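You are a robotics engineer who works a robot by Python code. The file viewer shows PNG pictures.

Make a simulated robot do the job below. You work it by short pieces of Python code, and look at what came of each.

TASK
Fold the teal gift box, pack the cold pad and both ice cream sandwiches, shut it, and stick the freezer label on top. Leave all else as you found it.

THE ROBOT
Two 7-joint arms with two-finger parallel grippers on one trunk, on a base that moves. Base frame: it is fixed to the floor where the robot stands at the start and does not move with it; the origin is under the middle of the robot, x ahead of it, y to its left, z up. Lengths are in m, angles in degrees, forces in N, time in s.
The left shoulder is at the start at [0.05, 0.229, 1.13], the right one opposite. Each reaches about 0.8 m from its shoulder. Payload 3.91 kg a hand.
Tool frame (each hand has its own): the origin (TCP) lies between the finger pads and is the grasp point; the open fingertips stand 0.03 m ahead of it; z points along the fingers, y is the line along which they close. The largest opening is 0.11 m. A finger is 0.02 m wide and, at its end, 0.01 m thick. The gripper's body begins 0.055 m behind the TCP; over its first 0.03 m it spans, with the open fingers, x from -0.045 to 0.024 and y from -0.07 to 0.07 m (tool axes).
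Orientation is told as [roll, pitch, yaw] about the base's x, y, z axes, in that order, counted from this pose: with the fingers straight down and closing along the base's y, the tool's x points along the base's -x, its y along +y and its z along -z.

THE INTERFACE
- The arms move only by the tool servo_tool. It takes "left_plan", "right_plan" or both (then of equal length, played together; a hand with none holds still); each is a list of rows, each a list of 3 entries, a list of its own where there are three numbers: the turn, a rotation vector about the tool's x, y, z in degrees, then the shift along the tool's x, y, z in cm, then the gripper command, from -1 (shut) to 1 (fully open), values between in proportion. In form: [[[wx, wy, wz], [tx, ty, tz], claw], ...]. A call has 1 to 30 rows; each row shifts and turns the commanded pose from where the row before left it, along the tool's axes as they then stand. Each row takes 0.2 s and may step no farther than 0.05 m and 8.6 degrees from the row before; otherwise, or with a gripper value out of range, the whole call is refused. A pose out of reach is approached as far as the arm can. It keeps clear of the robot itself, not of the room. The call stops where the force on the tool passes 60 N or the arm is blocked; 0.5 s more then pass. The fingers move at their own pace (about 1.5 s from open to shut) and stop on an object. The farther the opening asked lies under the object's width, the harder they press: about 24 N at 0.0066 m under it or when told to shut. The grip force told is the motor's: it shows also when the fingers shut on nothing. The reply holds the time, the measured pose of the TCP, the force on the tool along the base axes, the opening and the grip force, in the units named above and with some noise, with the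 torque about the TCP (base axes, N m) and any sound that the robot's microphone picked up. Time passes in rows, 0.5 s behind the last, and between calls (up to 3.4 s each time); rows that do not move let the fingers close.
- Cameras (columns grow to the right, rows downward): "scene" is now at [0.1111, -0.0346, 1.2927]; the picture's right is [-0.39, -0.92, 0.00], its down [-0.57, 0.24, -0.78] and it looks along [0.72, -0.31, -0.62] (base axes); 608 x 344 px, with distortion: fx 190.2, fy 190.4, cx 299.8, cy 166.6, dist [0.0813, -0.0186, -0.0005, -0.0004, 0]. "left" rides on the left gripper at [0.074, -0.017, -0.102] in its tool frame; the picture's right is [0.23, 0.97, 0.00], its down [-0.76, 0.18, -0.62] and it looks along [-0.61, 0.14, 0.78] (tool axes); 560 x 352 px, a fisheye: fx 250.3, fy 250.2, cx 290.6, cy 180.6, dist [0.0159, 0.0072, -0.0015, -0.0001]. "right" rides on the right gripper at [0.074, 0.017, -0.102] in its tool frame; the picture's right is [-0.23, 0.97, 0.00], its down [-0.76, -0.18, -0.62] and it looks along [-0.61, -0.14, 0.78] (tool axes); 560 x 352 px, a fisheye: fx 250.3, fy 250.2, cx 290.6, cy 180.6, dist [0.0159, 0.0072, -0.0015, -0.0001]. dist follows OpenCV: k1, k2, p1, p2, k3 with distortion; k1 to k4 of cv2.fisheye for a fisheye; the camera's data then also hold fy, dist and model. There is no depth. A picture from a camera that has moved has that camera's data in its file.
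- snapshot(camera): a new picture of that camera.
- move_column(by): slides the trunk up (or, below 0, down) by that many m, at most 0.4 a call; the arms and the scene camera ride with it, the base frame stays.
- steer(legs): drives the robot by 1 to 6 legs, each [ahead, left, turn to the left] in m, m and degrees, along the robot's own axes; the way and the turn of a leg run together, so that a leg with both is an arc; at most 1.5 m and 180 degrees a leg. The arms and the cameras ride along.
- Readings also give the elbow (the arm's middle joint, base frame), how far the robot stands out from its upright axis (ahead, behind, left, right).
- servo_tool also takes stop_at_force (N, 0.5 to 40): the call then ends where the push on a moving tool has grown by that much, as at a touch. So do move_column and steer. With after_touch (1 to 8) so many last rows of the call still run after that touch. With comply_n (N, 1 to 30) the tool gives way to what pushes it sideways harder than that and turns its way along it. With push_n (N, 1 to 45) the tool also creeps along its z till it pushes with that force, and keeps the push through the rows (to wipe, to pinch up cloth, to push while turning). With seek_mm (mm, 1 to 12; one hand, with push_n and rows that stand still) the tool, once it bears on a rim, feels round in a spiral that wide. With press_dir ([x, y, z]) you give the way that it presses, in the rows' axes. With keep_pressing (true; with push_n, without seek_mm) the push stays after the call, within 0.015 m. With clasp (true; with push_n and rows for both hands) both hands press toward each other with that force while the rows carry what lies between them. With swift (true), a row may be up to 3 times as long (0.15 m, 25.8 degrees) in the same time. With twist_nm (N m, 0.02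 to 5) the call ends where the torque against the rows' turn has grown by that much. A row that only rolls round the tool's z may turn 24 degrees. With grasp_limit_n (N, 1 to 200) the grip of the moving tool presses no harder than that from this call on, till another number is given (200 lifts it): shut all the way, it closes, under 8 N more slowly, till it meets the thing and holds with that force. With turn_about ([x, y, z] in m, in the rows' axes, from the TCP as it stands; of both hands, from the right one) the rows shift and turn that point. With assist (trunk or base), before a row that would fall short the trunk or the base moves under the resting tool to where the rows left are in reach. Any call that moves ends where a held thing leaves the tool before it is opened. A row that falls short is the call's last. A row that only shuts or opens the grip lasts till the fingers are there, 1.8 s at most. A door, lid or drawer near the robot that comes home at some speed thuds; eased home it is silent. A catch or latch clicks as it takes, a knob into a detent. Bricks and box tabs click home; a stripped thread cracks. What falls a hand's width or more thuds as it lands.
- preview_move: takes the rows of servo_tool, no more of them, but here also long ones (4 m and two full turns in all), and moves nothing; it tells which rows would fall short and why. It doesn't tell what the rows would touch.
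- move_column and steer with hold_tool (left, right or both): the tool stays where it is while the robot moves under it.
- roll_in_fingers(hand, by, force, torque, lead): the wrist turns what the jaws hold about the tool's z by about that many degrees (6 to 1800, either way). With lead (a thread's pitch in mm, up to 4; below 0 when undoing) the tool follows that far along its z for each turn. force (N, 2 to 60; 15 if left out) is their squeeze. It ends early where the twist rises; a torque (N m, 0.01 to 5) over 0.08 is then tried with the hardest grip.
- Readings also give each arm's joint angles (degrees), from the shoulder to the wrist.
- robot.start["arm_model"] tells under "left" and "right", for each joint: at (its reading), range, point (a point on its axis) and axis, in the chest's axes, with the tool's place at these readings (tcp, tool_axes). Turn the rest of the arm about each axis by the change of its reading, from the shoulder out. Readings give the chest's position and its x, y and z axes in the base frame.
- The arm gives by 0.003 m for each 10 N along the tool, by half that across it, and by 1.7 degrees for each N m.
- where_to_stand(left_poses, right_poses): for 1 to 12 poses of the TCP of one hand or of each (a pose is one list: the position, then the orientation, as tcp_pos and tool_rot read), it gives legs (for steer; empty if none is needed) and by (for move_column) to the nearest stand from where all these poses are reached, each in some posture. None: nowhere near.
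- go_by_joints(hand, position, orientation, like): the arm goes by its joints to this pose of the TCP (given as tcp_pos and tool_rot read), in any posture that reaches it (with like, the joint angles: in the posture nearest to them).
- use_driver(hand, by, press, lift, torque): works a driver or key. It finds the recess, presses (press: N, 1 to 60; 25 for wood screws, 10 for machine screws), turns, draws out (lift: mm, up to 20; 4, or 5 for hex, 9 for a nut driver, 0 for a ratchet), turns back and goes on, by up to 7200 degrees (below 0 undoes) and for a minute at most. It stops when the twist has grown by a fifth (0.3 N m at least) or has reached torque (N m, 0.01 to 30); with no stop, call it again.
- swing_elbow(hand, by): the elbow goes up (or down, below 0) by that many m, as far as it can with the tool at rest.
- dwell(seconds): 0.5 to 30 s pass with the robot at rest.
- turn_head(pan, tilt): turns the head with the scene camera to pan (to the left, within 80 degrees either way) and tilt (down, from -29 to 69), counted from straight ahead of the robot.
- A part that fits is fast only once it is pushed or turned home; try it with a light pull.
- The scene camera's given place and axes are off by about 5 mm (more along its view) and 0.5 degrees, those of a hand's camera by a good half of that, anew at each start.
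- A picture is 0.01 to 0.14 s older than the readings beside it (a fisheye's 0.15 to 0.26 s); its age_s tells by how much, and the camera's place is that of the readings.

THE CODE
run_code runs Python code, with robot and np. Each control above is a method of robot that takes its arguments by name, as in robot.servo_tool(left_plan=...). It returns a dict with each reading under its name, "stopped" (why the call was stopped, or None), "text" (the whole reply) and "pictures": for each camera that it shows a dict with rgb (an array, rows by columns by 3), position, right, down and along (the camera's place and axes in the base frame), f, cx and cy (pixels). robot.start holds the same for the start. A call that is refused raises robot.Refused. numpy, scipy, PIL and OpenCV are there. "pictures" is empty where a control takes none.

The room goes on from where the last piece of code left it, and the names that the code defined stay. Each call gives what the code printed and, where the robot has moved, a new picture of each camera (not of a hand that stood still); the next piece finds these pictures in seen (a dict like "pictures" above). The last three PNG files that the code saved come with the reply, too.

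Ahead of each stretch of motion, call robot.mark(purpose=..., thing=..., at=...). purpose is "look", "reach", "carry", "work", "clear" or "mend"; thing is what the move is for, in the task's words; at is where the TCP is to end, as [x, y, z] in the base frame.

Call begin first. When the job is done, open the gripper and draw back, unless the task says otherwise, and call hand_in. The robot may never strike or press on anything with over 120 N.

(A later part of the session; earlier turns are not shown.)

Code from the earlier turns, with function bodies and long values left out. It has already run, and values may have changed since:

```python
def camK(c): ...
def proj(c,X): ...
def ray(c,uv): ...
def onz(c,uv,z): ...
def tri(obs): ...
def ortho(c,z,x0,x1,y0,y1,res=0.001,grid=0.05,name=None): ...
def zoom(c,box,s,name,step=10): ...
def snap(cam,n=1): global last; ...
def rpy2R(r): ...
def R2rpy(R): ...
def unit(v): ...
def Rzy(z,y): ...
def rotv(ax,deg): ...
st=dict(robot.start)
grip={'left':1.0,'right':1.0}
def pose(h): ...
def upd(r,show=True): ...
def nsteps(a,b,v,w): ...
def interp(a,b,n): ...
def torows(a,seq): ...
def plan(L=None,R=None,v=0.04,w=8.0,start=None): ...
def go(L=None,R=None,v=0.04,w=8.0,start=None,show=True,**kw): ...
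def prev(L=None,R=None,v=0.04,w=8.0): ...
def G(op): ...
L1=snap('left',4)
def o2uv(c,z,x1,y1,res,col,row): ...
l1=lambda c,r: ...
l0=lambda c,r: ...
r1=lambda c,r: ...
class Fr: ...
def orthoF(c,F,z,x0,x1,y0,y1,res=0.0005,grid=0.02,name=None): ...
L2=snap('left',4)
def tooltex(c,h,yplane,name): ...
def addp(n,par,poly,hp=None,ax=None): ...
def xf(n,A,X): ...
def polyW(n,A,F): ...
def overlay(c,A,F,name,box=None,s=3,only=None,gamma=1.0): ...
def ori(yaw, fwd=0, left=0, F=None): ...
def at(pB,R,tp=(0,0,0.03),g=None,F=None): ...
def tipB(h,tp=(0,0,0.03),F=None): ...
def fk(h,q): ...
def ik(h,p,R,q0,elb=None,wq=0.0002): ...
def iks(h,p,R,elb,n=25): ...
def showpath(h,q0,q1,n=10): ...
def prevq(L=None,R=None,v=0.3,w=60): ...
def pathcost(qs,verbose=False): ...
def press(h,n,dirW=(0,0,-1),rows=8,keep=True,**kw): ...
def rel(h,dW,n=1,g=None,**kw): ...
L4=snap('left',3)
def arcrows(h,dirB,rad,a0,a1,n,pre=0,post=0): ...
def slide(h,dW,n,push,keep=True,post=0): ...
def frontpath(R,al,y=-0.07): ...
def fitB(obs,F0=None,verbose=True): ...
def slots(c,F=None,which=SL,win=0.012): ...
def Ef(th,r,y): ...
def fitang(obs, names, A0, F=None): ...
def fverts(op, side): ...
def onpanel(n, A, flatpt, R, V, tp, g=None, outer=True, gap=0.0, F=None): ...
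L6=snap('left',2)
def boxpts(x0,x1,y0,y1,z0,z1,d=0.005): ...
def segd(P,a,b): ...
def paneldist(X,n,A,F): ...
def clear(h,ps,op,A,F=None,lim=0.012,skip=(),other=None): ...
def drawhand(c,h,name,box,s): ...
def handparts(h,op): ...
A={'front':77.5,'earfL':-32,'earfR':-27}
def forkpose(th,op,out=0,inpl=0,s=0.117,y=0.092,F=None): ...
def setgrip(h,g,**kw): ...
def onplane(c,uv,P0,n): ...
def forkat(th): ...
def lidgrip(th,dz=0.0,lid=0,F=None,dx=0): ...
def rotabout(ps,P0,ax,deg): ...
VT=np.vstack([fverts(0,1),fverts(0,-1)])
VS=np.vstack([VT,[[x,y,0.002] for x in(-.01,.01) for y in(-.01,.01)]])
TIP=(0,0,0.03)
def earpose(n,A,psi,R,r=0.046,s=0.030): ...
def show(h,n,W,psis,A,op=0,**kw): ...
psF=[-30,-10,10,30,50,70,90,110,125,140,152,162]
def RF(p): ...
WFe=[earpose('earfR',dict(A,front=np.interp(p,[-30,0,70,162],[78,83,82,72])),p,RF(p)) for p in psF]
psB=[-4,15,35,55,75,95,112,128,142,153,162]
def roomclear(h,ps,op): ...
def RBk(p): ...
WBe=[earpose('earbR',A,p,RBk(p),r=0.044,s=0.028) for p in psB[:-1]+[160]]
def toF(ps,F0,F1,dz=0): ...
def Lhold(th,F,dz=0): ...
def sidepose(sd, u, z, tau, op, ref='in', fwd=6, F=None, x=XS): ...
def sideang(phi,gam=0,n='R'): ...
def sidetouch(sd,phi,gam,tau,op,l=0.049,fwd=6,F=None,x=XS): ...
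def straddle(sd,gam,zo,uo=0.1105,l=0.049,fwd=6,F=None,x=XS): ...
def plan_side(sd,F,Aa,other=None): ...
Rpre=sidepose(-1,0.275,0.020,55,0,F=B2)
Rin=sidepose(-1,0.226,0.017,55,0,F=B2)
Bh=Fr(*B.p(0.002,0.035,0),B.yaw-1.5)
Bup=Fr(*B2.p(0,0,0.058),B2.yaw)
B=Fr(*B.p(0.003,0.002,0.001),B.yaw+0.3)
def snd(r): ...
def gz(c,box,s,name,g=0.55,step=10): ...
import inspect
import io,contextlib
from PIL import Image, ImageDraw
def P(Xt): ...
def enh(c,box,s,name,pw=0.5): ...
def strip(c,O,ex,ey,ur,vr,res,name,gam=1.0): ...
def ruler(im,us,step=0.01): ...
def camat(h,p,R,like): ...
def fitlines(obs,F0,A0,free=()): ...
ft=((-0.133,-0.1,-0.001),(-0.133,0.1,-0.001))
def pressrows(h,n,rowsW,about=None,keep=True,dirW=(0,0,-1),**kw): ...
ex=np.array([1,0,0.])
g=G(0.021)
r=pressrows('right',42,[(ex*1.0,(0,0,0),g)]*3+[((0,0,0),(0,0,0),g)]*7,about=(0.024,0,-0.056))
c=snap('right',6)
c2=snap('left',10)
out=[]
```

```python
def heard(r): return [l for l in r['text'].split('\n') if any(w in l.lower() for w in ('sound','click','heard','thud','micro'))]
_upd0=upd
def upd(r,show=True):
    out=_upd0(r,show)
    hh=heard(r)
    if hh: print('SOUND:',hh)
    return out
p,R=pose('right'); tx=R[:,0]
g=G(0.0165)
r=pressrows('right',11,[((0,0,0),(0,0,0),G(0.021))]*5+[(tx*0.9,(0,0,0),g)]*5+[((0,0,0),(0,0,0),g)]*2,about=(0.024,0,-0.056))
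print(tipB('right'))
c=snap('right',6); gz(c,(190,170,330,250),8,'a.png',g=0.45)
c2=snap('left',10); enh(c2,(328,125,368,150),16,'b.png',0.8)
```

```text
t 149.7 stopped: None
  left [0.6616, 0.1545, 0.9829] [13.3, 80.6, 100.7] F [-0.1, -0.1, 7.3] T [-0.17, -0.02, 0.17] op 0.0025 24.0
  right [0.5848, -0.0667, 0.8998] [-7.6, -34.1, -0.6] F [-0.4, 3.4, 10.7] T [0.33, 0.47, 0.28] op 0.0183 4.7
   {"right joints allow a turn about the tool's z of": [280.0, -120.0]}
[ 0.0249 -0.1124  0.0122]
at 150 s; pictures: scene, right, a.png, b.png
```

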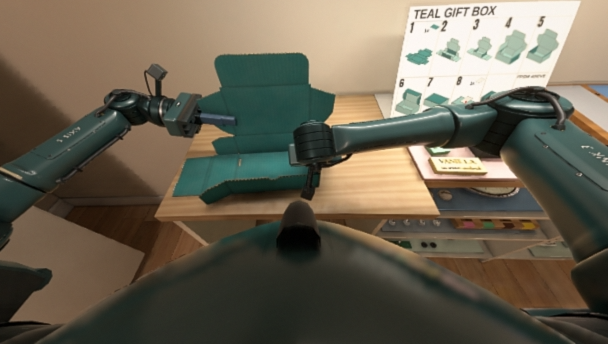

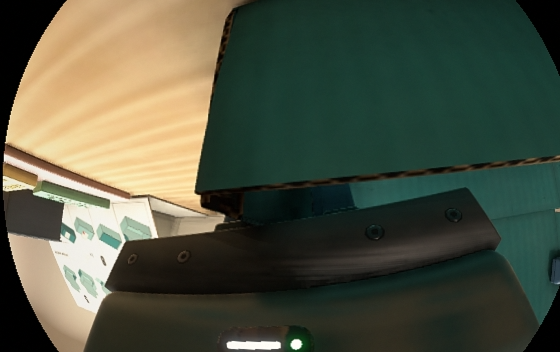

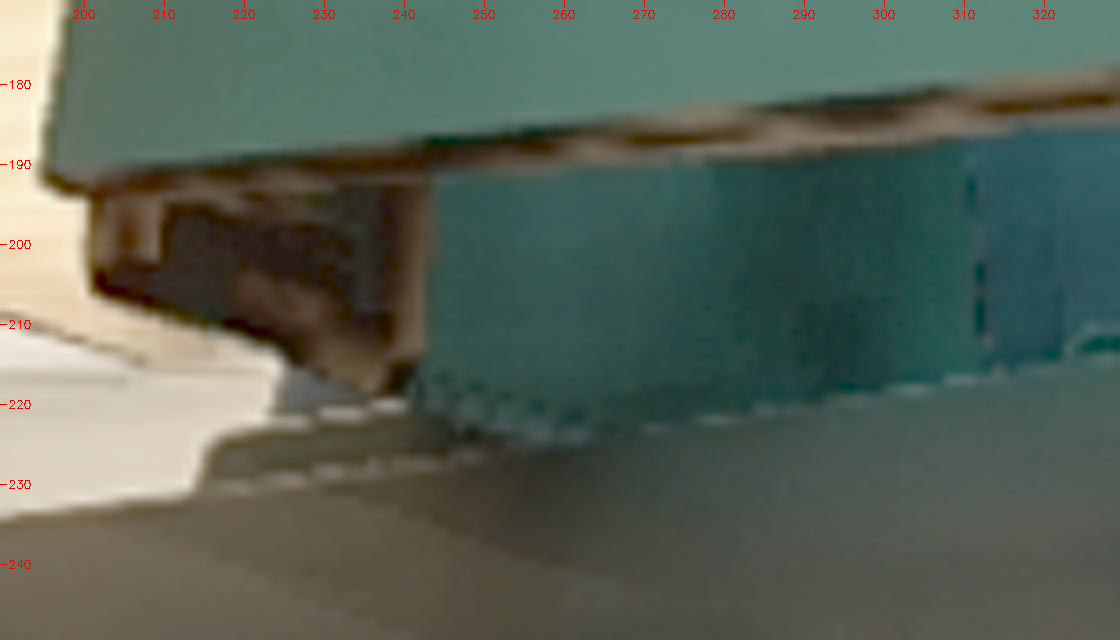

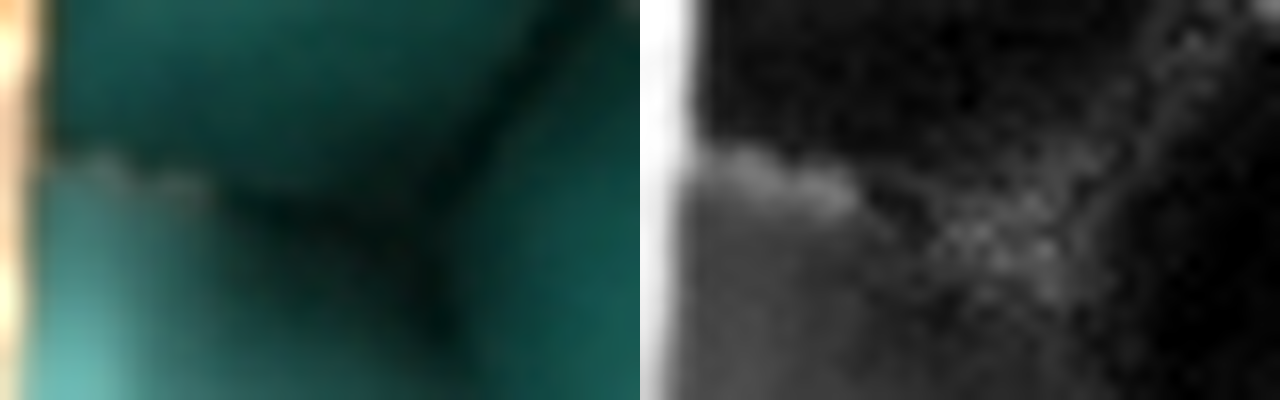

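```python
r=pressrows('right',34,[((0,0,0),(0,0,0),None)]*7)
print(tipB('right'))
c=snap('right',6); gz(c,(190,170,330,250),8,'a.png',g=0.45)
c2=snap('left',10); enh(c2,(328,125,368,150),16,'b.png',0.8)
```

```text
t 151.3 stopped: None
  left [0.6611, 0.1545, 0.983] [12.3, 80.6, 99.7] F [1.7, -0.4, 7.8] T [-0.25, -0.04, 0.16] op 0.0025 23.8
  right [0.5851, -0.0657, 0.897] [-7.6, -33.2, -0.7] F [0.3, 0.2, 33.7] T [0.34, 1.31, 0.14] op 0.0185 6.8
   {"right joints allow a turn about the tool's z of": [280.0, -120.0], 'heard': 'click, click'}
SOUND: ['heard: click, click']
[ 0.0247 -0.1114  0.0091]
at 151 s; pictures: scene, right, a.png, b.png
```

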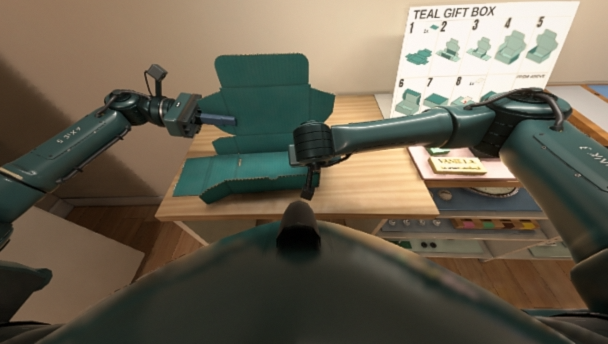

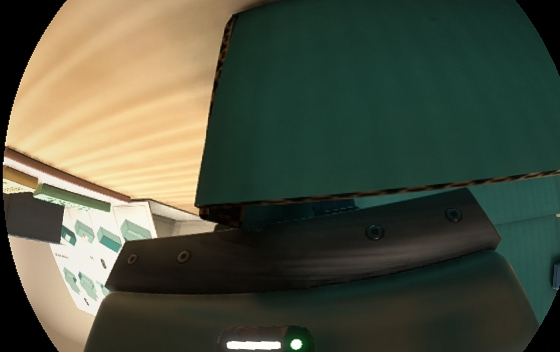

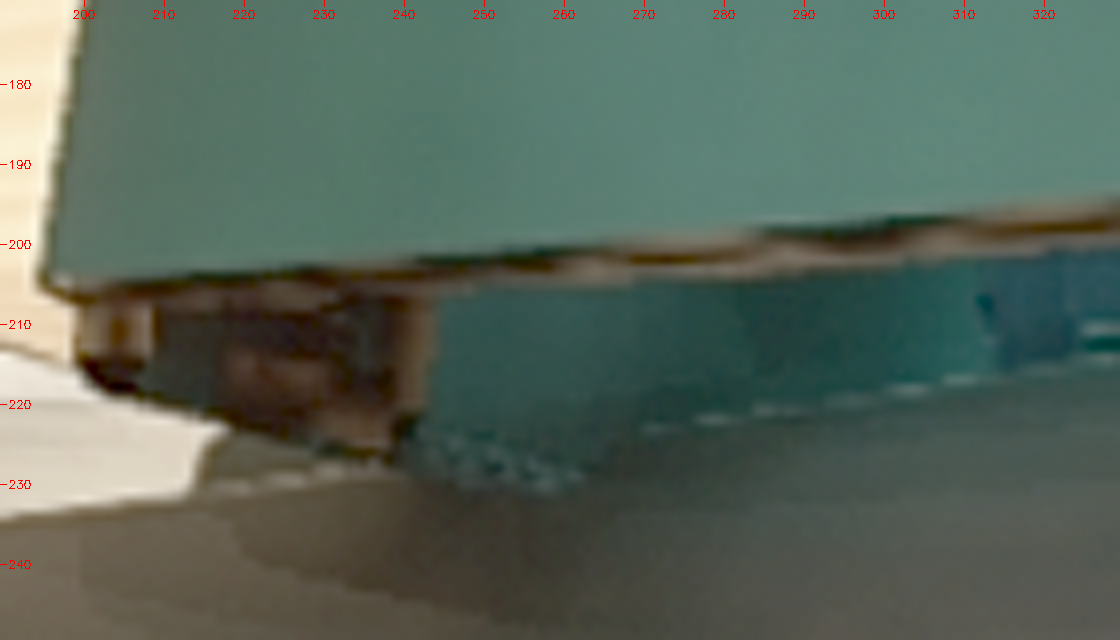

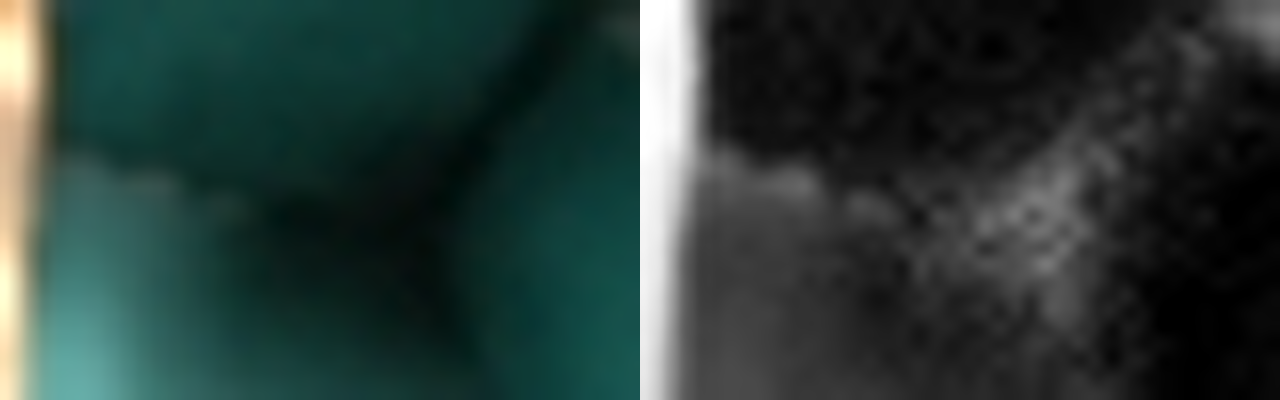

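```python
import dis,io
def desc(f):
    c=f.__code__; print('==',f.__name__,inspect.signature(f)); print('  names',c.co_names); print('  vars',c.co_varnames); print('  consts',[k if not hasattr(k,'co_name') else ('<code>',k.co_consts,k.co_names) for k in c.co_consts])
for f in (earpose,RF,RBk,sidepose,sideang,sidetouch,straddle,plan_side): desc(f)
print(psF,psB)
print(VT,VS,TIP)
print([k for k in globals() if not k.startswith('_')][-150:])
```

```text
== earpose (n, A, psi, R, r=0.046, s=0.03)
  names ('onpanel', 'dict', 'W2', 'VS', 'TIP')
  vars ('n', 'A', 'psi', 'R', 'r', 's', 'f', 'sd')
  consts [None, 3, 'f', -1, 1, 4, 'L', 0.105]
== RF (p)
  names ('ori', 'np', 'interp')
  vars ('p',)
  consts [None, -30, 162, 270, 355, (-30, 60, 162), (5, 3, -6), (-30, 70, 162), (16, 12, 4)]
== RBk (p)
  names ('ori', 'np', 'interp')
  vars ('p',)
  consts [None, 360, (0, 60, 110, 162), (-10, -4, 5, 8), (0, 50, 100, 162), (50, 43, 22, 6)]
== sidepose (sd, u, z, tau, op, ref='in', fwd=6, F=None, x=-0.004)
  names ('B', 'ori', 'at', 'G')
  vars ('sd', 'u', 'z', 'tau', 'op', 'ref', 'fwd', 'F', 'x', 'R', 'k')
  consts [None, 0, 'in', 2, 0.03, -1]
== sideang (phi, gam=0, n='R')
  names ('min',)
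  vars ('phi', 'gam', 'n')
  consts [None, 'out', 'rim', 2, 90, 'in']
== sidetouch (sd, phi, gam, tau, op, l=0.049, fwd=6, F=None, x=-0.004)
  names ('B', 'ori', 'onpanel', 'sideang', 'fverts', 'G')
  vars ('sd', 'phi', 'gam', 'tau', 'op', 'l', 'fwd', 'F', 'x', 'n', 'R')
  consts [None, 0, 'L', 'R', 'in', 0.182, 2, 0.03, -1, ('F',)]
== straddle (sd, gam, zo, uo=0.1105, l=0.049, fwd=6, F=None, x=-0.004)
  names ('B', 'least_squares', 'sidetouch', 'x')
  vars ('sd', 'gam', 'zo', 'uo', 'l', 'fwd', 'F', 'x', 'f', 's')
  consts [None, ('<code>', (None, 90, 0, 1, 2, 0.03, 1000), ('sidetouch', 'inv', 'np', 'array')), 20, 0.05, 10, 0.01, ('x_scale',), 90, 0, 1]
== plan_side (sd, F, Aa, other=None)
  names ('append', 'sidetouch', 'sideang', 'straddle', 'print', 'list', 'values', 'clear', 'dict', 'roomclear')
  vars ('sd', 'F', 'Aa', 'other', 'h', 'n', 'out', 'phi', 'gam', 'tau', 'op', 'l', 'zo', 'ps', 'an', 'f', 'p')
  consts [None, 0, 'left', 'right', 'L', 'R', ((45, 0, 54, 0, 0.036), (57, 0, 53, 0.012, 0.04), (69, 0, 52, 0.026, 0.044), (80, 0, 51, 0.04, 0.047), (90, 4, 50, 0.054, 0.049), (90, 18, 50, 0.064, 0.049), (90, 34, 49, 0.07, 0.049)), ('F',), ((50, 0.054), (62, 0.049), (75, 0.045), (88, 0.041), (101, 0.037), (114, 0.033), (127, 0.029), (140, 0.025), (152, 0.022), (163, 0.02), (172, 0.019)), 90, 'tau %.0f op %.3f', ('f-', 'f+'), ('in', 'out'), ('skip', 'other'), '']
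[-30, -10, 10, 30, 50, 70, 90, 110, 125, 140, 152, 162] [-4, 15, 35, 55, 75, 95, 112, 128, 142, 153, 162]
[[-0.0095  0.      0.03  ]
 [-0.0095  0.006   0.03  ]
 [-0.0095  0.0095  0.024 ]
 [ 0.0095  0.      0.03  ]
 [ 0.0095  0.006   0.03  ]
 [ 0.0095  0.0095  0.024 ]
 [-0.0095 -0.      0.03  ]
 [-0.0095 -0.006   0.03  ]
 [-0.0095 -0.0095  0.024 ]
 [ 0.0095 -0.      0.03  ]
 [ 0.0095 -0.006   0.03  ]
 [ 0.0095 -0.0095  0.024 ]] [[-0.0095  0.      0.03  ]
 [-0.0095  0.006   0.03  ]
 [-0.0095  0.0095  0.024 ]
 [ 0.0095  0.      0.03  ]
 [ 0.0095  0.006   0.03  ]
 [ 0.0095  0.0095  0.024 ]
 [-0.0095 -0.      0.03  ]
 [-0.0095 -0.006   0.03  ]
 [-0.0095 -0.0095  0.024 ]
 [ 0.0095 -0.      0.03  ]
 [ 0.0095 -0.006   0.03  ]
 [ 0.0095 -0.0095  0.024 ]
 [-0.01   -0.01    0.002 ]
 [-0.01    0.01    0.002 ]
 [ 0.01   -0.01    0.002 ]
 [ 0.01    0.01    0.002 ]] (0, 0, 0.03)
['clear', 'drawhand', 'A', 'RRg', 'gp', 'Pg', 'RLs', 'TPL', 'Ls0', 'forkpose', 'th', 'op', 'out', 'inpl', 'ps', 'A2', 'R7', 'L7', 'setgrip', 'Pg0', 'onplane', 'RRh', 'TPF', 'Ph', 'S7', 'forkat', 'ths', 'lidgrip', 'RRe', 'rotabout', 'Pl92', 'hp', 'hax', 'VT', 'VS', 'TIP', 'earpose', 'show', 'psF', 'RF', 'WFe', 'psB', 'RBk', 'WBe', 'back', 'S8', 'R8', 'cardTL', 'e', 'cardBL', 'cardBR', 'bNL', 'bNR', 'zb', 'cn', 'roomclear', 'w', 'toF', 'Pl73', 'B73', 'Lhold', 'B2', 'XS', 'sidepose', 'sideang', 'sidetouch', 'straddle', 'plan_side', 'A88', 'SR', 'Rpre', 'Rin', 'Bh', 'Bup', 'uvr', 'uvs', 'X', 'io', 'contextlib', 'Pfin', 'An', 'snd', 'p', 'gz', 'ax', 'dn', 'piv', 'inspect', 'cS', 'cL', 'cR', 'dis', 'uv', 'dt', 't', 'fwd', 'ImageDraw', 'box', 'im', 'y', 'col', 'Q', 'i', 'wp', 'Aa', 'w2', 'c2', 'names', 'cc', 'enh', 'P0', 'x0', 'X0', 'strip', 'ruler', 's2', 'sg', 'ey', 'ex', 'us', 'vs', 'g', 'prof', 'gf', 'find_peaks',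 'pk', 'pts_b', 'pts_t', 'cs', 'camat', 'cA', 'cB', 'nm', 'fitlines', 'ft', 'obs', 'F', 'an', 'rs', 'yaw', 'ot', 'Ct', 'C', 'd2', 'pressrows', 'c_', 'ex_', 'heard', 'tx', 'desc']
at 151 s; pictures: none, as the robot has not moved
```

```python
cs=snap('scene',8); gz(cs,(165,120,335,215),7,'a.png',g=0.7)
c2=snap('left',6); gz(c2,(320,100,450,250),7,'b.png',g=0.6)
with contextlib.redirect_stdout(io.StringIO()) as so:
    SL=plan_side(1,B,dict(A,earfL=80,earbL=80,front=83,back=84,outR=90,rimR=75,inR=105))
print(so.getvalue())
for q in SL:
    print(np.round(B.inv(q[0]+q[1]@[0,0,0.03]),4), np.round(R2rpy(B.R.T@q[1]),1), round((q[2]+1)*0.055,4))
print('Rpre',Rpre if not isinstance(Rpre,tuple) else (Rpre[0],R2rpy(Rpre[1]),Rpre[2:]))
print('Rin',Rin if not isinstance(Rin,tuple) else (Rin[0],R2rpy(Rin[1]),Rin[2:]))
print(Bup.o,Bh.o)
for q in WFe: print('F',np.round(q[0],3),np.round(R2rpy(q[1]),0))
for q in WBe: print('B',np.round(q[0],3),np.round(R2rpy(q[1]),0))
```

```text
[45, 0.0, 0.0] tau 54 op 0.000 [] 
[57, 0.0, 0.0] tau 53 op 0.012 [] 
[69, 0.0, 0.0] tau 52 op 0.026 [] 
[80, 0.0, 0.0] tau 51 op 0.040 [] 
[90, 2.0, 2.0] tau 50 op 0.054 [] 
[90, 9.0, 9.0] tau 50 op 0.064 [] 
[90, 17.0, 17.0] tau 49 op 0.070 ['f+/earfL 12'] 
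[90, 25.0, 25.0] tau 53 op 0.068 ['f+/earfL 2', 'f+/earbL -0', 'f+/rimL 9'] 
[90, 31.0, 31.0] tau 47 op 0.070 ['f+/earfL 1', 'f+/earbL -0'] 
[90, 37.5, 37.5] tau 40 op 0.069 ['f+/earfL -1', 'f+/earbL -1'] 
[90, 44.0, 44.0] tau 33 op 0.067 ['f+/earfL -1', 'f+/earbL -1'] 
[90, 50.5, 50.5] tau 27 op 0.064 ['f+/earfL -1', 'f+/earbL -1'] 
[90, 57.0, 57.0] tau 22 op 0.059 ['f+/earfL -1', 'f+/earbL -1'] 
[90, 63.5, 63.5] tau 16 op 0.052 ['f+/earfL -1', 'f+/earbL -1', 'f+/rimL 11'] 
[90, 70.0, 70.0] tau 12 op 0.044 ['f+/earfL -1', 'f+/earbL -1', 'f+/rimL 9'] 
[90, 76.0, 76.0] tau 8 op 0.036 ['f+/earfL -1', 'f+/earbL -0', 'f+/rimL 7'] 
[90, 81.5, 81.5] tau 5 op 0.027 ['f+/earfL -1', 'f+/earbL -0', 'f+/rimL 5'] 
[90, 86.0, 86.0] tau 1 op 0.019 ['f-/rimL 7', 'f+/earfL -1', 'f+/earbL -0', 'f+/rimL 2'] 

Traceback (most recent call last):
  File "code100", line 7, in <module>
    print(np.round(B.inv(q[0]+q[1]@[0,0,0.03]),4), np.round(R2rpy(B.R.T@q[1]),1), round((q[2]+1)*0.055,4))
                              ~~~~^~~~~~~~~~~
TypeError: unsupported operand type(s) for @: 'int' and 'list'
at 151 s; pictures: a.png, b.png
```

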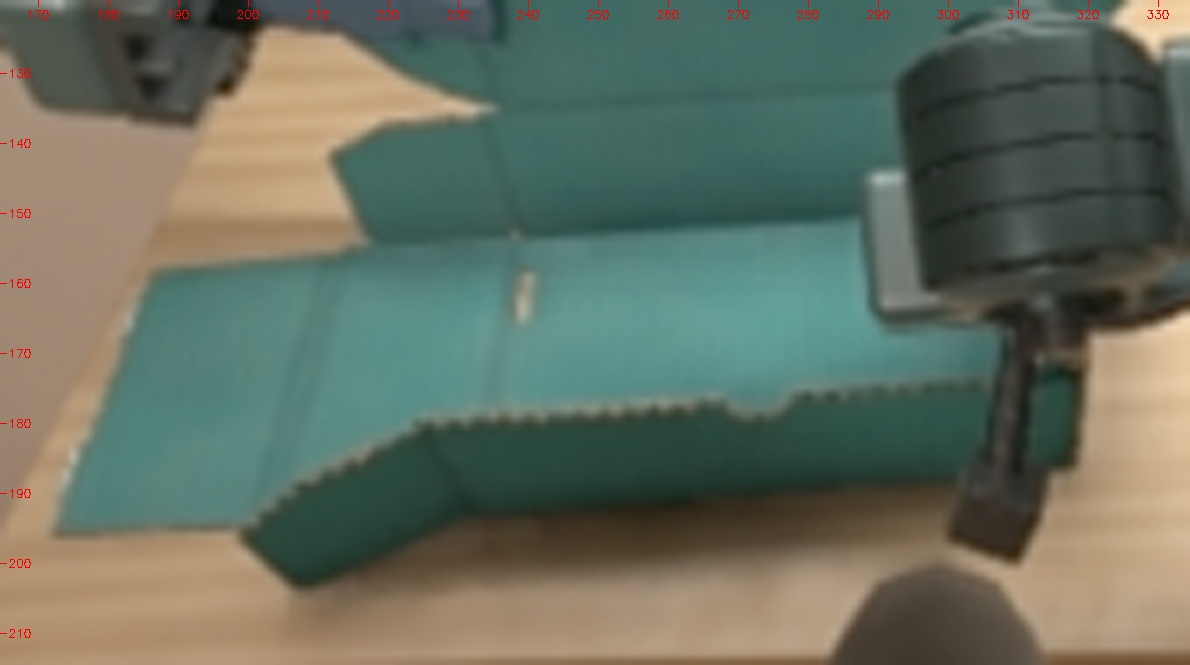

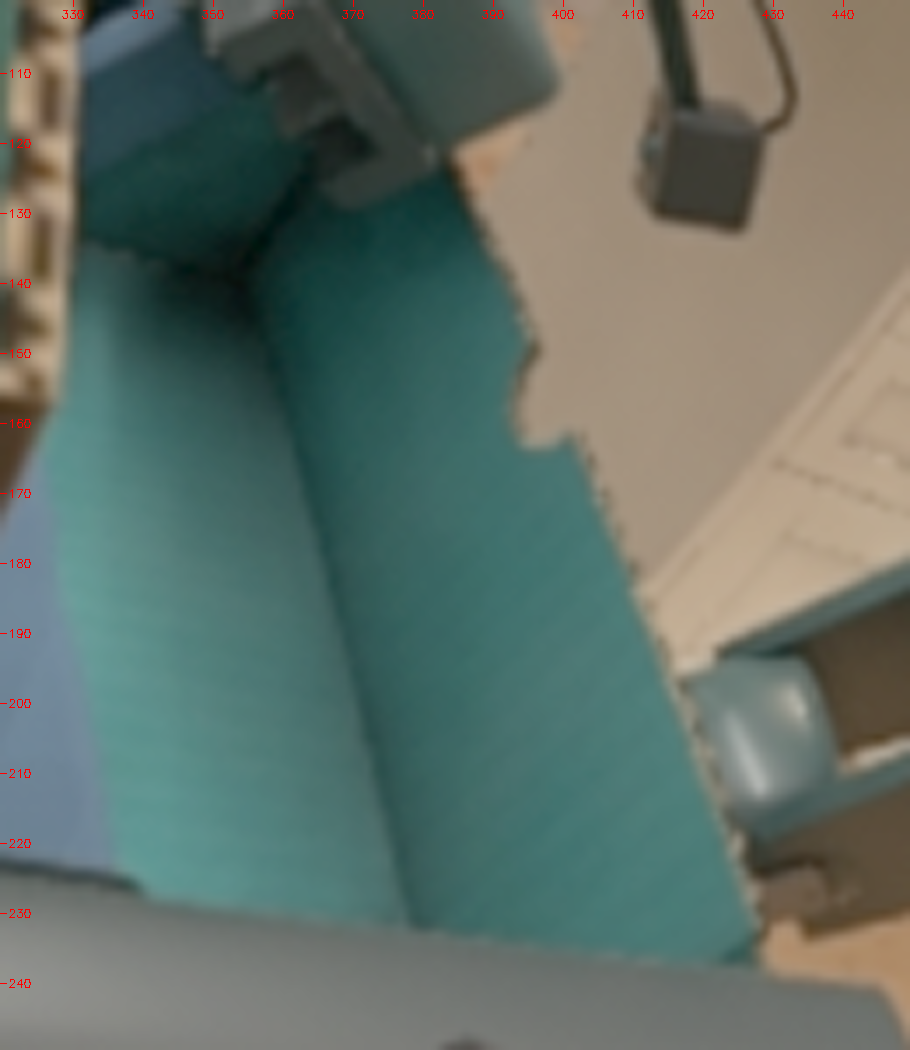

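```python
print(SL[0])
def pw(q,F=None):
    F=F or B
    return (np.round(F.inv(q[0]+q[1]@[0,0,0.03]),4).tolist(), np.round(R2rpy(F.R.T@q[1]),1).tolist(), None if len(q)<3 or q[2] is None else round((q[2]+1)*0.055,4))
for e in SL:
    q=[x for x in e if isinstance(x,tuple)][0]; print([x for x in e if not isinstance(x,tuple)],pw(q))
for nm in ('Rpre','Rin'):
    try: print(nm,pw(globals()[nm]),pw(globals()[nm],Bup))
    except Exception as e: print(nm,e)
print(Bup.o,Bh.o,B.o)
for q in WFe: print('F',pw(q))
for q in WBe: print('B',pw(q))
obs=[(cs,(239.5,162),'base',(0.0352,0.1010,-0.001),None),(cs,(172.3,196),'inL',(-0.061,0.249,-0.002),None),(cs,(186,158.5),'inL',(0.061,0.249,-0.001),None),(cs,(318,186.3),'base',(-0.067,-0.1095,-0.003),None)]
obs+=[(cs,uv,'front',*ft) for uv in [(226,180.1),(250,178.3),(290,175.3),(305,174.3)]]
obs+=[(c2,uv,'front',*ft) for uv in [(386,129),(393,143),(414,195)]]
obs+=[(cs,uv,'base',(0.0645,-0.1,-0.001),(0.0645,0.1,-0.001)) for uv in [(240,153.4),(287,150.3)]]
obs+=[(cs,uv,'base',(-0.067,-0.1,-0.003),(-0.067,0.1,-0.003)) for uv in [(232,193),(299,188)]]
obs+=[(c2,uv,'base',(-0.0645,-0.1,-0.001),(-0.0645,0.1,-0.001)) for uv in [(355,143),(364,172),(371,200),(377.5,231)]]
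F,an,rs=fitlines(obs,B,dict(A,front=83),('front',)); print(F.o,F.yaw,an,rs)
p,R=pose('right'); print(F.inv(p+R@[0,-0.00925*-1,0.03]),F.inv(p+R@[0.024,0,-0.055]))
```

```text
((array([0.5854, 0.2612, 0.9498]), array([[-0.9936,  0.1104,  0.0257],
       [ 0.0439,  0.5835, -0.8109],
       [-0.1045, -0.8046, -0.5846]]), -1), 0, {'outL': 45, 'rimL': 0.0, 'inL': 0.0}, 54)
[0, {'outL': 45, 'rimL': 0.0, 'inL': 0.0}, 54] ([-0.004, 0.1943, 0.0692], [-54.0, -6.0, 0.0], 0.0)
[0.012, {'outL': 57, 'rimL': 0.0, 'inL': 0.0}, 53] ([-0.0035, 0.1824, 0.0852], [-53.0, -6.0, 0.0], 0.012)
[0.026, {'outL': 69, 'rimL': 0.0, 'inL': 0.0}, 52] ([-0.0029, 0.1662, 0.0969], [-52.0, -6.0, 0.0], 0.026)
[0.04, {'outL': 80, 'rimL': 0.0, 'inL': 0.0}, 51] ([-0.0024, 0.1492, 0.1024], [-51.0, -6.0, 0.0], 0.04)
[0.054, {'outL': 90, 'rimL': 2.0, 'inL': 2.0}, 50] ([-0.0018, 0.1283, 0.1028], [-50.0, -6.0, 0.0], 0.054)
[0.064, {'outL': 90, 'rimL': 9.0, 'inL': 9.0}, 50] ([-0.0014, 0.1176, 0.0979], [-50.0, -6.0, 0.0], 0.064)
[0.07, {'outL': 90, 'rimL': 17.0, 'inL': 17.0}, 49] ([-0.0012, 0.1051, 0.0905], [-49.0, -6.0, -0.0], 0.07)
[np.float64(0.06756034291078417), {'outL': 90, 'rimL': 25.0, 'inL': 25.0}, np.float64(53.08665843660218)] ([-0.0012, 0.0902, 0.0809], [-53.1, -6.0, 0.0], 0.0676)
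[np.float64(0.06951238310703216), {'outL': 90, 'rimL': 31.0, 'inL': 31.0}, np.float64(46.8393839853382)] ([-0.0013, 0.0867, 0.0742], [-46.8, -6.0, 0.0], 0.0695)
[np.float64(0.0691290330277737), {'outL': 90, 'rimL': 37.5, 'inL': 37.5}, np.float64(39.85656780760462)] ([-0.0017, 0.084, 0.067], [-39.9, -6.0, 0.0], 0.0691)
[np.float64(0.06724656995566182), {'outL': 90, 'rimL': 44.0, 'inL': 44.0}, np.float64(33.31823401686939)] ([-0.0021, 0.0824, 0.0594], [-33.3, -6.0, 0.0], 0.0672)
[np.float64(0.06381384908398433), {'outL': 90, 'rimL': 50.5, 'inL': 50.5}, np.float64(27.195197321537155)] ([-0.0025, 0.0821, 0.0515], [-27.2, -6.0, -0.0], 0.0638)
[np.float64(0.05882121075051945), {'outL': 90, 'rimL': 57.0, 'inL': 57.0}, np.float64(21.51242827570781)] ([-0.0029, 0.0831, 0.0437], [-21.5, -6.0, 0.0], 0.0588)
[np.float64(0.05230174785827633), {'outL': 90, 'rimL': 63.5, 'inL': 63.5}, np.float64(16.374356135303007)] ([-0.0032, 0.0854, 0.0363], [-16.4, -6.0, -0.0], 0.0523)
[np.float64(0.04433661469934717), {'outL': 90, 'rimL': 70.0, 'inL': 70.0}, np.float64(12.038547952465644)] ([-0.0035, 0.0888, 0.0296], [-12.0, -6.0, -0.0], 0.0443)
[np.float64(0.03572031575117655), {'outL': 90, 'rimL': 76.0, 'inL': 76.0}, np.float64(8.182825632385837)] ([-0.0037, 0.0928, 0.0245], [-8.2, -6.0, 0.0], 0.0357)
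[np.float64(0.026981640985825575), {'outL': 90, 'rimL': 81.5, 'inL': 81.5}, np.float64(4.569342866458997)] ([-0.0039, 0.0971, 0.0211], [-4.6, -6.0, -0.0], 0.027)
[np.float64(0.019414297864117233), {'outL': 90, 'rimL': 86.0, 'inL': 86.0}, np.float64(1.1927522607262453)] ([-0.004, 0.1008, 0.0192], [-1.2, -6.0, -0.0], 0.0194)
Rpre ([-0.0085, -0.277, 0.019], [55.0, -6.0, -0.3], 0.0) ([-0.004, -0.275, -0.038], [55.0, -6.0, 0.0], 0.0)
Rin ([-0.0082, -0.228, 0.016], [55.0, -6.0, -0.3], 0.0) ([-0.004, -0.226, -0.041], [55.0, -6.0, 0.0], 0.0)
[0.5785 0.0407 0.92  ] [0.5766 0.0057 0.862 ] [0.5816 0.0426 0.863 ]
F ([-0.1089, -0.2114, 0.0195], [5.2, 15.9, -85.5], None)
F ([-0.0907, -0.2241, 0.0247], [7.0, 14.2, -76.6], None)
F ([-0.0697, -0.2287, 0.028], [8.5, 12.4, -67.8], None)
F ([-0.0519, -0.2261, 0.0303], [9.5, 10.4, -59.0], None)
F ([-0.0382, -0.2193, 0.0323], [10.1, 8.5, -50.4], None)
F ([-0.0272, -0.208, 0.034], [10.0, 7.1, -41.8], None)
F ([-0.0217, -0.1933, 0.0367], [8.5, 5.9, -33.3], None)
F ([-0.0218, -0.1764, 0.0386], [6.9, 5.2, -24.7], None)
F ([-0.0261, -0.1636, 0.0392], [5.7, 5.2, -18.2], None)
F ([-0.0335, -0.1523, 0.0386], [4.7, 5.4, -11.6], None)
F ([-0.0413, -0.1448, 0.0374], [4.0, 5.8, -6.3], None)
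F ([-0.0468, -0.1407, 0.0358], [3.6, 6.2, -2.8], None)
B ([0.0965, -0.2152, 0.0199], [50.0, 10.0, 2.7], None)
B ([0.0797, -0.2195, 0.0251], [47.9, 8.5, 2.7], None)
B ([0.064, -0.218, 0.0299], [45.1, 6.5, 2.7], None)
B ([0.0494, -0.2102, 0.0342], [40.9, 4.5, 2.7], None)
B ([0.0384, -0.197, 0.0374], [32.5, 1.3, 2.7], None)
B ([0.0329, -0.1813, 0.0388], [24.1, -2.3, 2.7], None)
B ([0.032, -0.1698, 0.039], [18.9, -5.1, 2.7], None)
B ([0.034, -0.1582, 0.0382], [14.8, -6.0, 2.7], None)
B ([0.0383, -0.1486, 0.0367], [11.2, -6.8, 2.7], None)
B ([0.0436, -0.1417, 0.035], [8.3, -7.5, 2.7], None)
B ([0.0477, -0.1378, 0.0337], [6.5, -7.9, 2.7], None)
[0.5864 0.0398 0.863 ] 0.9362683103408033 {'front': np.float64(84.3)} [ 2.5  0.3  2.3 -0.8  1.5  0.7  1.6  1.1  2.4  0.9 -2.9  1.1 -1.9 -2.2 -2.6 -3.   4.8  4.5  6.1 -1.  -1.3  0.3 -1.7  0.7  0.6  1.8  3.5]
[ 0.0141 -0.1008  0.0081] [-0.0527 -0.0968  0.0665]
at 151 s; pictures: none, as the robot has not moved
```

```python
from scipy.spatial.transform import Rotation as Rot
B=F
def Rcmd(h):
    p,R=pose(h); Tq=np.array(st[h+'_torque'])
    return Rot.from_rotvec(-np.radians(1.7)*Tq).as_matrix()@R
p,R=pose('right'); print(B.inv(p))
Rt=ori(0,35,0)
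wv=np.degrees(Rot.from_matrix(Rt@Rcmd('right').T).as_rotvec()); print(wv)
robot.mark(purpose="reach",thing="teal gift box: hold its right wall",at=[round(float(x),3) for x in p+[0,0,0.005]])
g0=grip['right']; Z=(0,0,0)
r=pressrows('right',2,[(Z,Z,g0)]*4+[(wv/3,Z,g0)]*3+[(Z,Z,-1)]*3,keep=False,grasp_limit_n=16)
p,R=pose('right'); print(B.inv(p),tipB('right'),R2rpy(B.R.T@R))
c=snap('right',6); gz(c,(190,140,330,250),8,'a.png',g=0.45)
```

```text
[-0.003  -0.1055  0.034 ]
[6.7564 0.4548 6.2638]
t 154.6 stopped: None
  left [0.661, 0.1533, 0.9834] [14.4, 80.5, 101.6] F [0.7, -3.0, 5.6] T [-0.22, 0.01, 0.1] op 0.0025 24.1
  right [0.5862, -0.0669, 0.8983] [-0.2, -34.0, 0.5] F [0.7, 3.6, 4.2] T [-0.1, 0.13, -0.32] op 0.0093 15.4
   {"right joints allow a turn about the tool's z of": [290.0, -130.0]}
[-0.0019 -0.1067  0.0353] [ 0.0149 -0.1069  0.0104] [ -0.2    -34.      -0.4363]
at 155 s; pictures: scene, right, a.png
```

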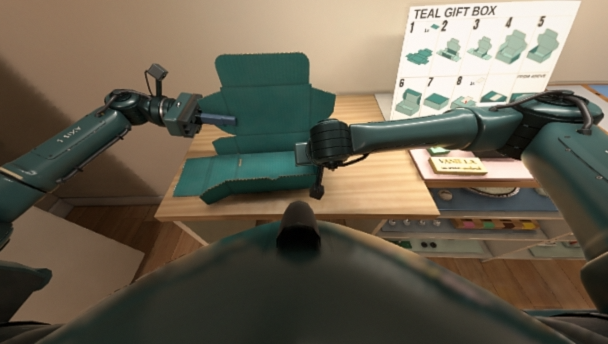

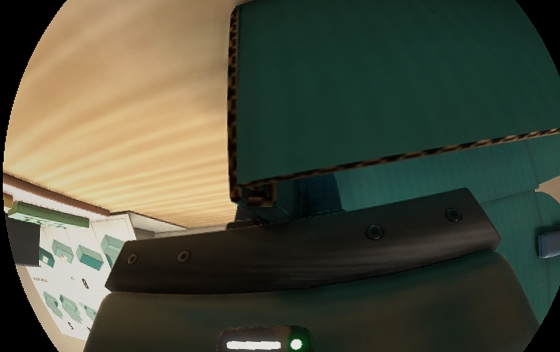

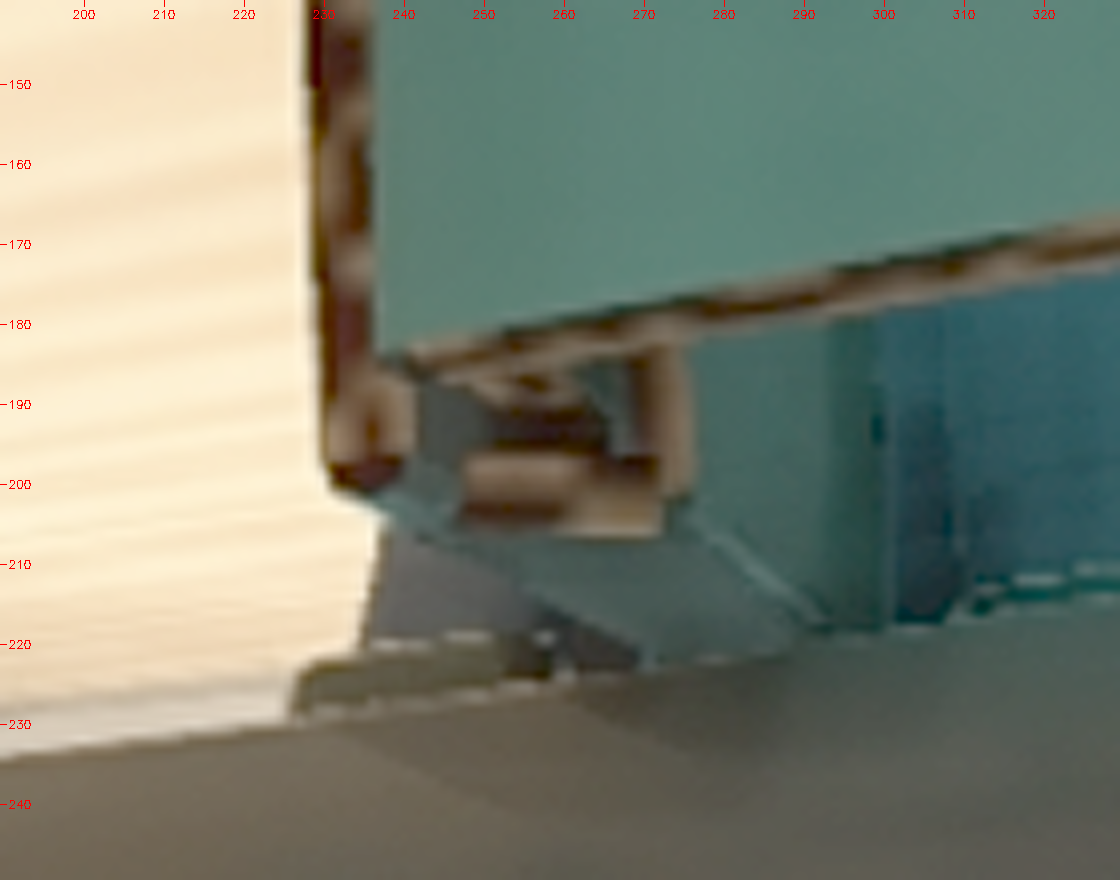

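```python
M_=np.diag([1,-1,1.])
def mir(R,F=None):
    F=F or B
    return F.R@M_@F.R.T@R@M_
p,R=pose('right')
# box follows the right hand's grip
B=Fr(B.o[0]-0.0003,B.o[1]-0.0015,0.863,0.5)
print(B.inv(p),tipB('left'),np.round(R2rpy(B.R.T@pose('left')[1]),1))
A=dict(front=84,back=83,lid=0,earfL=-32,earbL=0,earfR=90,earbR=90,outR=90,rimR=80,inR=100)
psFL=[-42,-25,-8,10,30,50,70,90,110,125,140,152,162]
WFL=[earpose('earfL',A,ps,mir(RF(ps))) for ps in psFL]
WBL=[earpose('earbL',A,ps,mir(RBk(ps))) for ps in [-14]+psB[1:]]
oth=('right',pose('right'),0.0093)
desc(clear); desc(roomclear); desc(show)
for ps,q in zip(psFL,WFL):
    print(ps,pw(q),clear('left',q,0,dict(A,earfL=max(ps,-32)),lim=0.01,skip=('earfL',)))
for ps,q in zip([-14]+psB[1:],WBL):
    print(ps,pw(q),clear('left',q,0,dict(A,earfL=80,earbL=max(ps,0)),lim=0.01,skip=('earbL',)))
```

```text
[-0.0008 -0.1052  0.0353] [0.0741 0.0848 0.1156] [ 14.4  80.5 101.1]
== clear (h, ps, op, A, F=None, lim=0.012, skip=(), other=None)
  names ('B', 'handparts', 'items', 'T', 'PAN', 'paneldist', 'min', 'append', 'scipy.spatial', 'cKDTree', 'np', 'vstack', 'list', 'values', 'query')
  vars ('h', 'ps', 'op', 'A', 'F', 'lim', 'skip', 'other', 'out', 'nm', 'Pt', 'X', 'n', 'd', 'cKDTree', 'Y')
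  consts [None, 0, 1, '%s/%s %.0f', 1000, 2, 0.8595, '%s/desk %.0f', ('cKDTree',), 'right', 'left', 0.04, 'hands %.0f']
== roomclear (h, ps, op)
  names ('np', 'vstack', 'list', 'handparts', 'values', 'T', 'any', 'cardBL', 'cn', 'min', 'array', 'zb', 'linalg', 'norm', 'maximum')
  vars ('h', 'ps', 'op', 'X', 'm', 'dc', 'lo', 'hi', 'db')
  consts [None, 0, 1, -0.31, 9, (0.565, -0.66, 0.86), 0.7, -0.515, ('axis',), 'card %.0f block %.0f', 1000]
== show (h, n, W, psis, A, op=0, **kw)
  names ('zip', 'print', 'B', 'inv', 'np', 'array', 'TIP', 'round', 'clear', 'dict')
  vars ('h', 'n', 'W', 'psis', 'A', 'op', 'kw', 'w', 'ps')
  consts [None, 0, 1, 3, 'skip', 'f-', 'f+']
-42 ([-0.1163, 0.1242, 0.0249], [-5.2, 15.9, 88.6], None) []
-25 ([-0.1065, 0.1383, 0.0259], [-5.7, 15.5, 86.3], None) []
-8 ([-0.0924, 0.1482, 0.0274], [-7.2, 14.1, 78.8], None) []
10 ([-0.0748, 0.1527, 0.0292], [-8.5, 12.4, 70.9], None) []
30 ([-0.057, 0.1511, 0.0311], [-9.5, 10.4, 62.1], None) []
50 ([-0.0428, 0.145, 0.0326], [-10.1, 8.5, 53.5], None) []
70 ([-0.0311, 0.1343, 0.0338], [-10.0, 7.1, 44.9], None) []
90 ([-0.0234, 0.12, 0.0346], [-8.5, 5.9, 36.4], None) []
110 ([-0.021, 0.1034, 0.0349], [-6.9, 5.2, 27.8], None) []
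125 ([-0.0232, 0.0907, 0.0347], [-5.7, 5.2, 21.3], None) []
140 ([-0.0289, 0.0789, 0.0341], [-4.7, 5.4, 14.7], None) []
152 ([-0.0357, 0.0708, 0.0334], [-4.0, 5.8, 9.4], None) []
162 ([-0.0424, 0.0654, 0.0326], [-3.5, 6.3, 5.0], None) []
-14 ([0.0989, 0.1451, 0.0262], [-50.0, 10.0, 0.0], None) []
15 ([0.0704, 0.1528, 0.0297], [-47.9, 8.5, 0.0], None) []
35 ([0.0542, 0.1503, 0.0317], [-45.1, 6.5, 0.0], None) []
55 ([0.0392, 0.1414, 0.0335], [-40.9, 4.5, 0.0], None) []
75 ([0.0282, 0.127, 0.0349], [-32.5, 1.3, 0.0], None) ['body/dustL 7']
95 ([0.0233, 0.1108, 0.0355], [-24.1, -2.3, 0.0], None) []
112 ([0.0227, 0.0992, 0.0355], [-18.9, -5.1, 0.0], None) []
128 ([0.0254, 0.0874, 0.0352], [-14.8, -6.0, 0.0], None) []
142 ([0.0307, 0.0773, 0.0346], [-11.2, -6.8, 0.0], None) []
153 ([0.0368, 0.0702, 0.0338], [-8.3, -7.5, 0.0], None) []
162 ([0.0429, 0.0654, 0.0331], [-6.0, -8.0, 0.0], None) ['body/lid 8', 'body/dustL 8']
at 155 s; pictures: none, as the robot has not moved
```

```python
p,R=pose('left')
Rm=Rot.from_matrix(R); Rf=Rot.from_matrix(WFL[0][1])
def slerpR(Ra,Rb,t):
    return Rot.from_rotvec(t*Rot.from_matrix(Rb@Ra.T).as_rotvec()).as_matrix()@Ra
up=np.array([0,0,0.004])
W=[(p+up+B.R@[0.003,0,0],R,G(0.03)),(p+up+B.R@[0.006,0.05,0.005],R,G(0.03)),(p+up+B.R@[0.006,0.092,0.008],R,G(0.03)),
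   at((0.0,0.185,0.118),slerpR(R,WFL[0][1],0.35),g=G(0.01)),at((-0.08,0.16,0.105),slerpR(R,WFL[0][1],0.75),g=-1),at((-0.121,0.128,0.085),WFL[0][1],g=-1)]
for q in W: print(pw(q),clear('left',q,(q[2]+1)*0.055,A,lim=0.012))
print(prevq(L=W+[(q[0],q[1],-1) for q in WFL]))
robot.mark(purpose="reach",thing="teal gift box: front left ear",at=[round(float(x),3) for x in WFL[0][0]])
r=robot.servo_tool(left_plan=[[[0,0,0],[0,0,0],G(0.03)]]); upd(r,False); grip['left']=G(0.03)
r=go(L=W,v=0.035,w=8)
cs=snap('scene',6); gz(cs,(165,40,345,215),6,'a.png',g=0.7)
```

```text
([0.0771, 0.0848, 0.1196], [14.4, 80.5, 101.1], 0.03) ['f-/lid 8', 'f-/dustL 8', 'body/dustL 7']
([0.0801, 0.1348, 0.1246], [14.4, 80.5, 101.1], 0.03) ['f-/dustL 10']
([0.0801, 0.1768, 0.1276], [14.4, 80.5, 101.1], 0.03) []
([-0.0, 0.185, 0.118], [0.5, 58.1, 89.3], 0.01) []
([-0.08, 0.16, 0.105], [-3.4, 32.1, 88.2], 0.0) []
([-0.121, 0.128, 0.085], [-5.2, 15.9, 88.6], 0.0) []
left hand would fall short: row 6, 7 (row 6: joint 4 at its end (1 is at the shoulder); short by 0.007 m and 2.0 degrees; another posture of the arm reaches the last pose; with assist the robot looks for a place from which the rows are in reach)
t 158.9 stopped: None
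  left [0.4676, 0.1776, 0.9775] [-4.8, 16.7, 88.7] F [-0.4, 0.5, 0.4] T [0.0, 0.01, 0.05] op 0.0002 17.5
  right [0.5861, -0.0687, 0.8996] [-0.1, -34.1, 0.7] F [-0.4, 0.2, 4.8] T [0.05, 0.07, -0.06] op 0.0093 15.9
   {'left hand out of reach, approached as far as the arm can': 'row 15 (row 15: joint 4 at its end (1 is at the shoulder); short by 0.005 m and 1.0 degrees)', "left joints allow a turn about the tool's z of": [150.0, -180.0]}
at 159 s; pictures: scene, left, a.png
```

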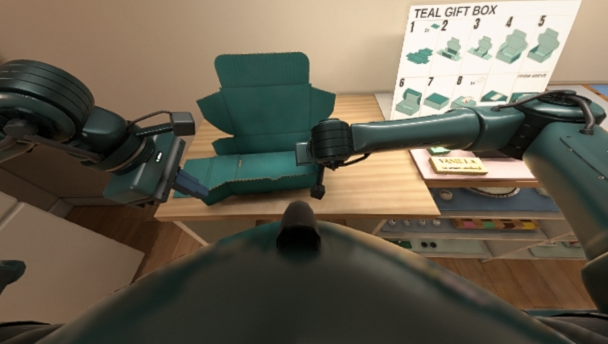

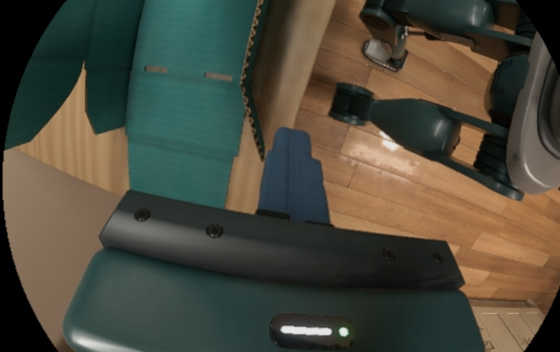

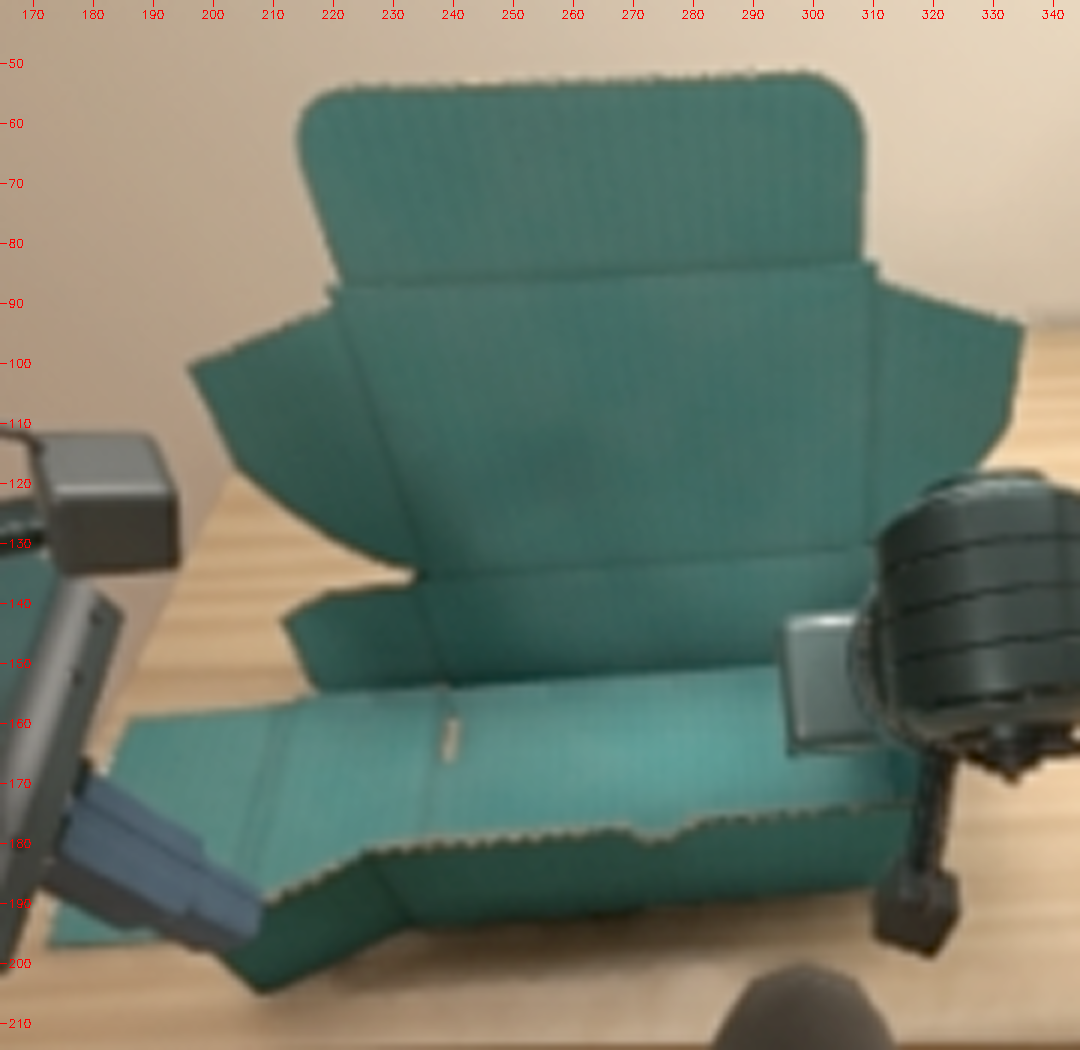

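```python
cl=snap('left',4); gz(cl,(60,0,340,200),4,'a.png',g=0.7)
def blob(c,uv,r=14):
    im=np.asarray(c['rgb']).astype(float); u0,v0=int(uv[0]),int(uv[1])
    sub=im[max(v0-r,0):v0+r+1,max(u0-r,0):u0+r+1]; w=np.clip(sub[...,0]-0.75*sub[...,1],0,None)
    vv,uu=np.mgrid[max(v0-r,0):max(v0-r,0)+sub.shape[0],max(u0-r,0):max(u0-r,0)+sub.shape[1]]
    return (float((w*uu).sum()/w.sum()),float((w*vv).sum()/w.sum()))
s1=blob(cl,(156,69),16); s2=blob(cl,(218,77),17); print(s1,s2)
for s in (s1,s2): print(B.inv(np.array(onz(cl,s,0.861)).reshape(3)))
obs=[(cs,(239.6,162.6),'base',(0.0352,0.1010,-0.001),None),(cs,(172.5,197),'inL',(-0.061,0.249,-0.002),None),(cs,(186,159.3),'inL',(0.061,0.249,-0.001),None)]
obs+=[(cl,s1,'base',(0.0352,0.101,-0.002),None),(cl,s2,'base',(-0.0352,0.101,-0.002),None)]
obs+=[(cs,uv,'front',*ft) for uv in [(226,181.2),(250,179),(290,175.3),(305,174)]]
obs+=[(cs,uv,'base',(0.0645,-0.1,-0.001),(0.0645,0.1,-0.001)) for uv in [(240,153.9),(290,150.2)]]
obs+=[(cs,uv,'back',(0.133,-0.1,0),(0.133,0.1,0)) for uv in [(236,135.3),(305,130.6)]]
obs+=[(cs,uv,'lid',(0.26,-0.1,0),(0.26,0.1,0)) for uv in [(224,87.3),(305,83.4)]]
obs+=[(cs,uv,'base',(-0.067,-0.1,-0.003),(-0.067,0.1,-0.003)) for uv in [(233,194),(305,187.8)]]
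F,an,rs=fitlines(obs,B,A,('front','back','lid')); print(F.o,F.yaw,an,rs)
print(F.inv(pose('right')[0]))
```

```text
(156.29366422259824, 68.81810490693739) (218.81746369326123, 76.30588807194506)
[ 0.0314  0.1017 -0.002 ]
[-0.038  0.102 -0.002]
[0.5836 0.0376 0.863 ] 1.2566652007213555 {'front': np.float64(83.6), 'back': np.float64(88.6), 'lid': np.float64(-0.9)} [ 2.2 -0.4  1.7 -2.   1.9  0.1  1.1  1.6  2.1 -0.  -0.9 -0.  -1.  -2.2 -0.3 -0.6 -0.3  0.4  0.5 -0.3 -0.1 -0.3  0.3 -0.3  0.3  0.8 -0.1]
[ 0.0002 -0.1063  0.0366]
at 159 s; pictures: a.png
```

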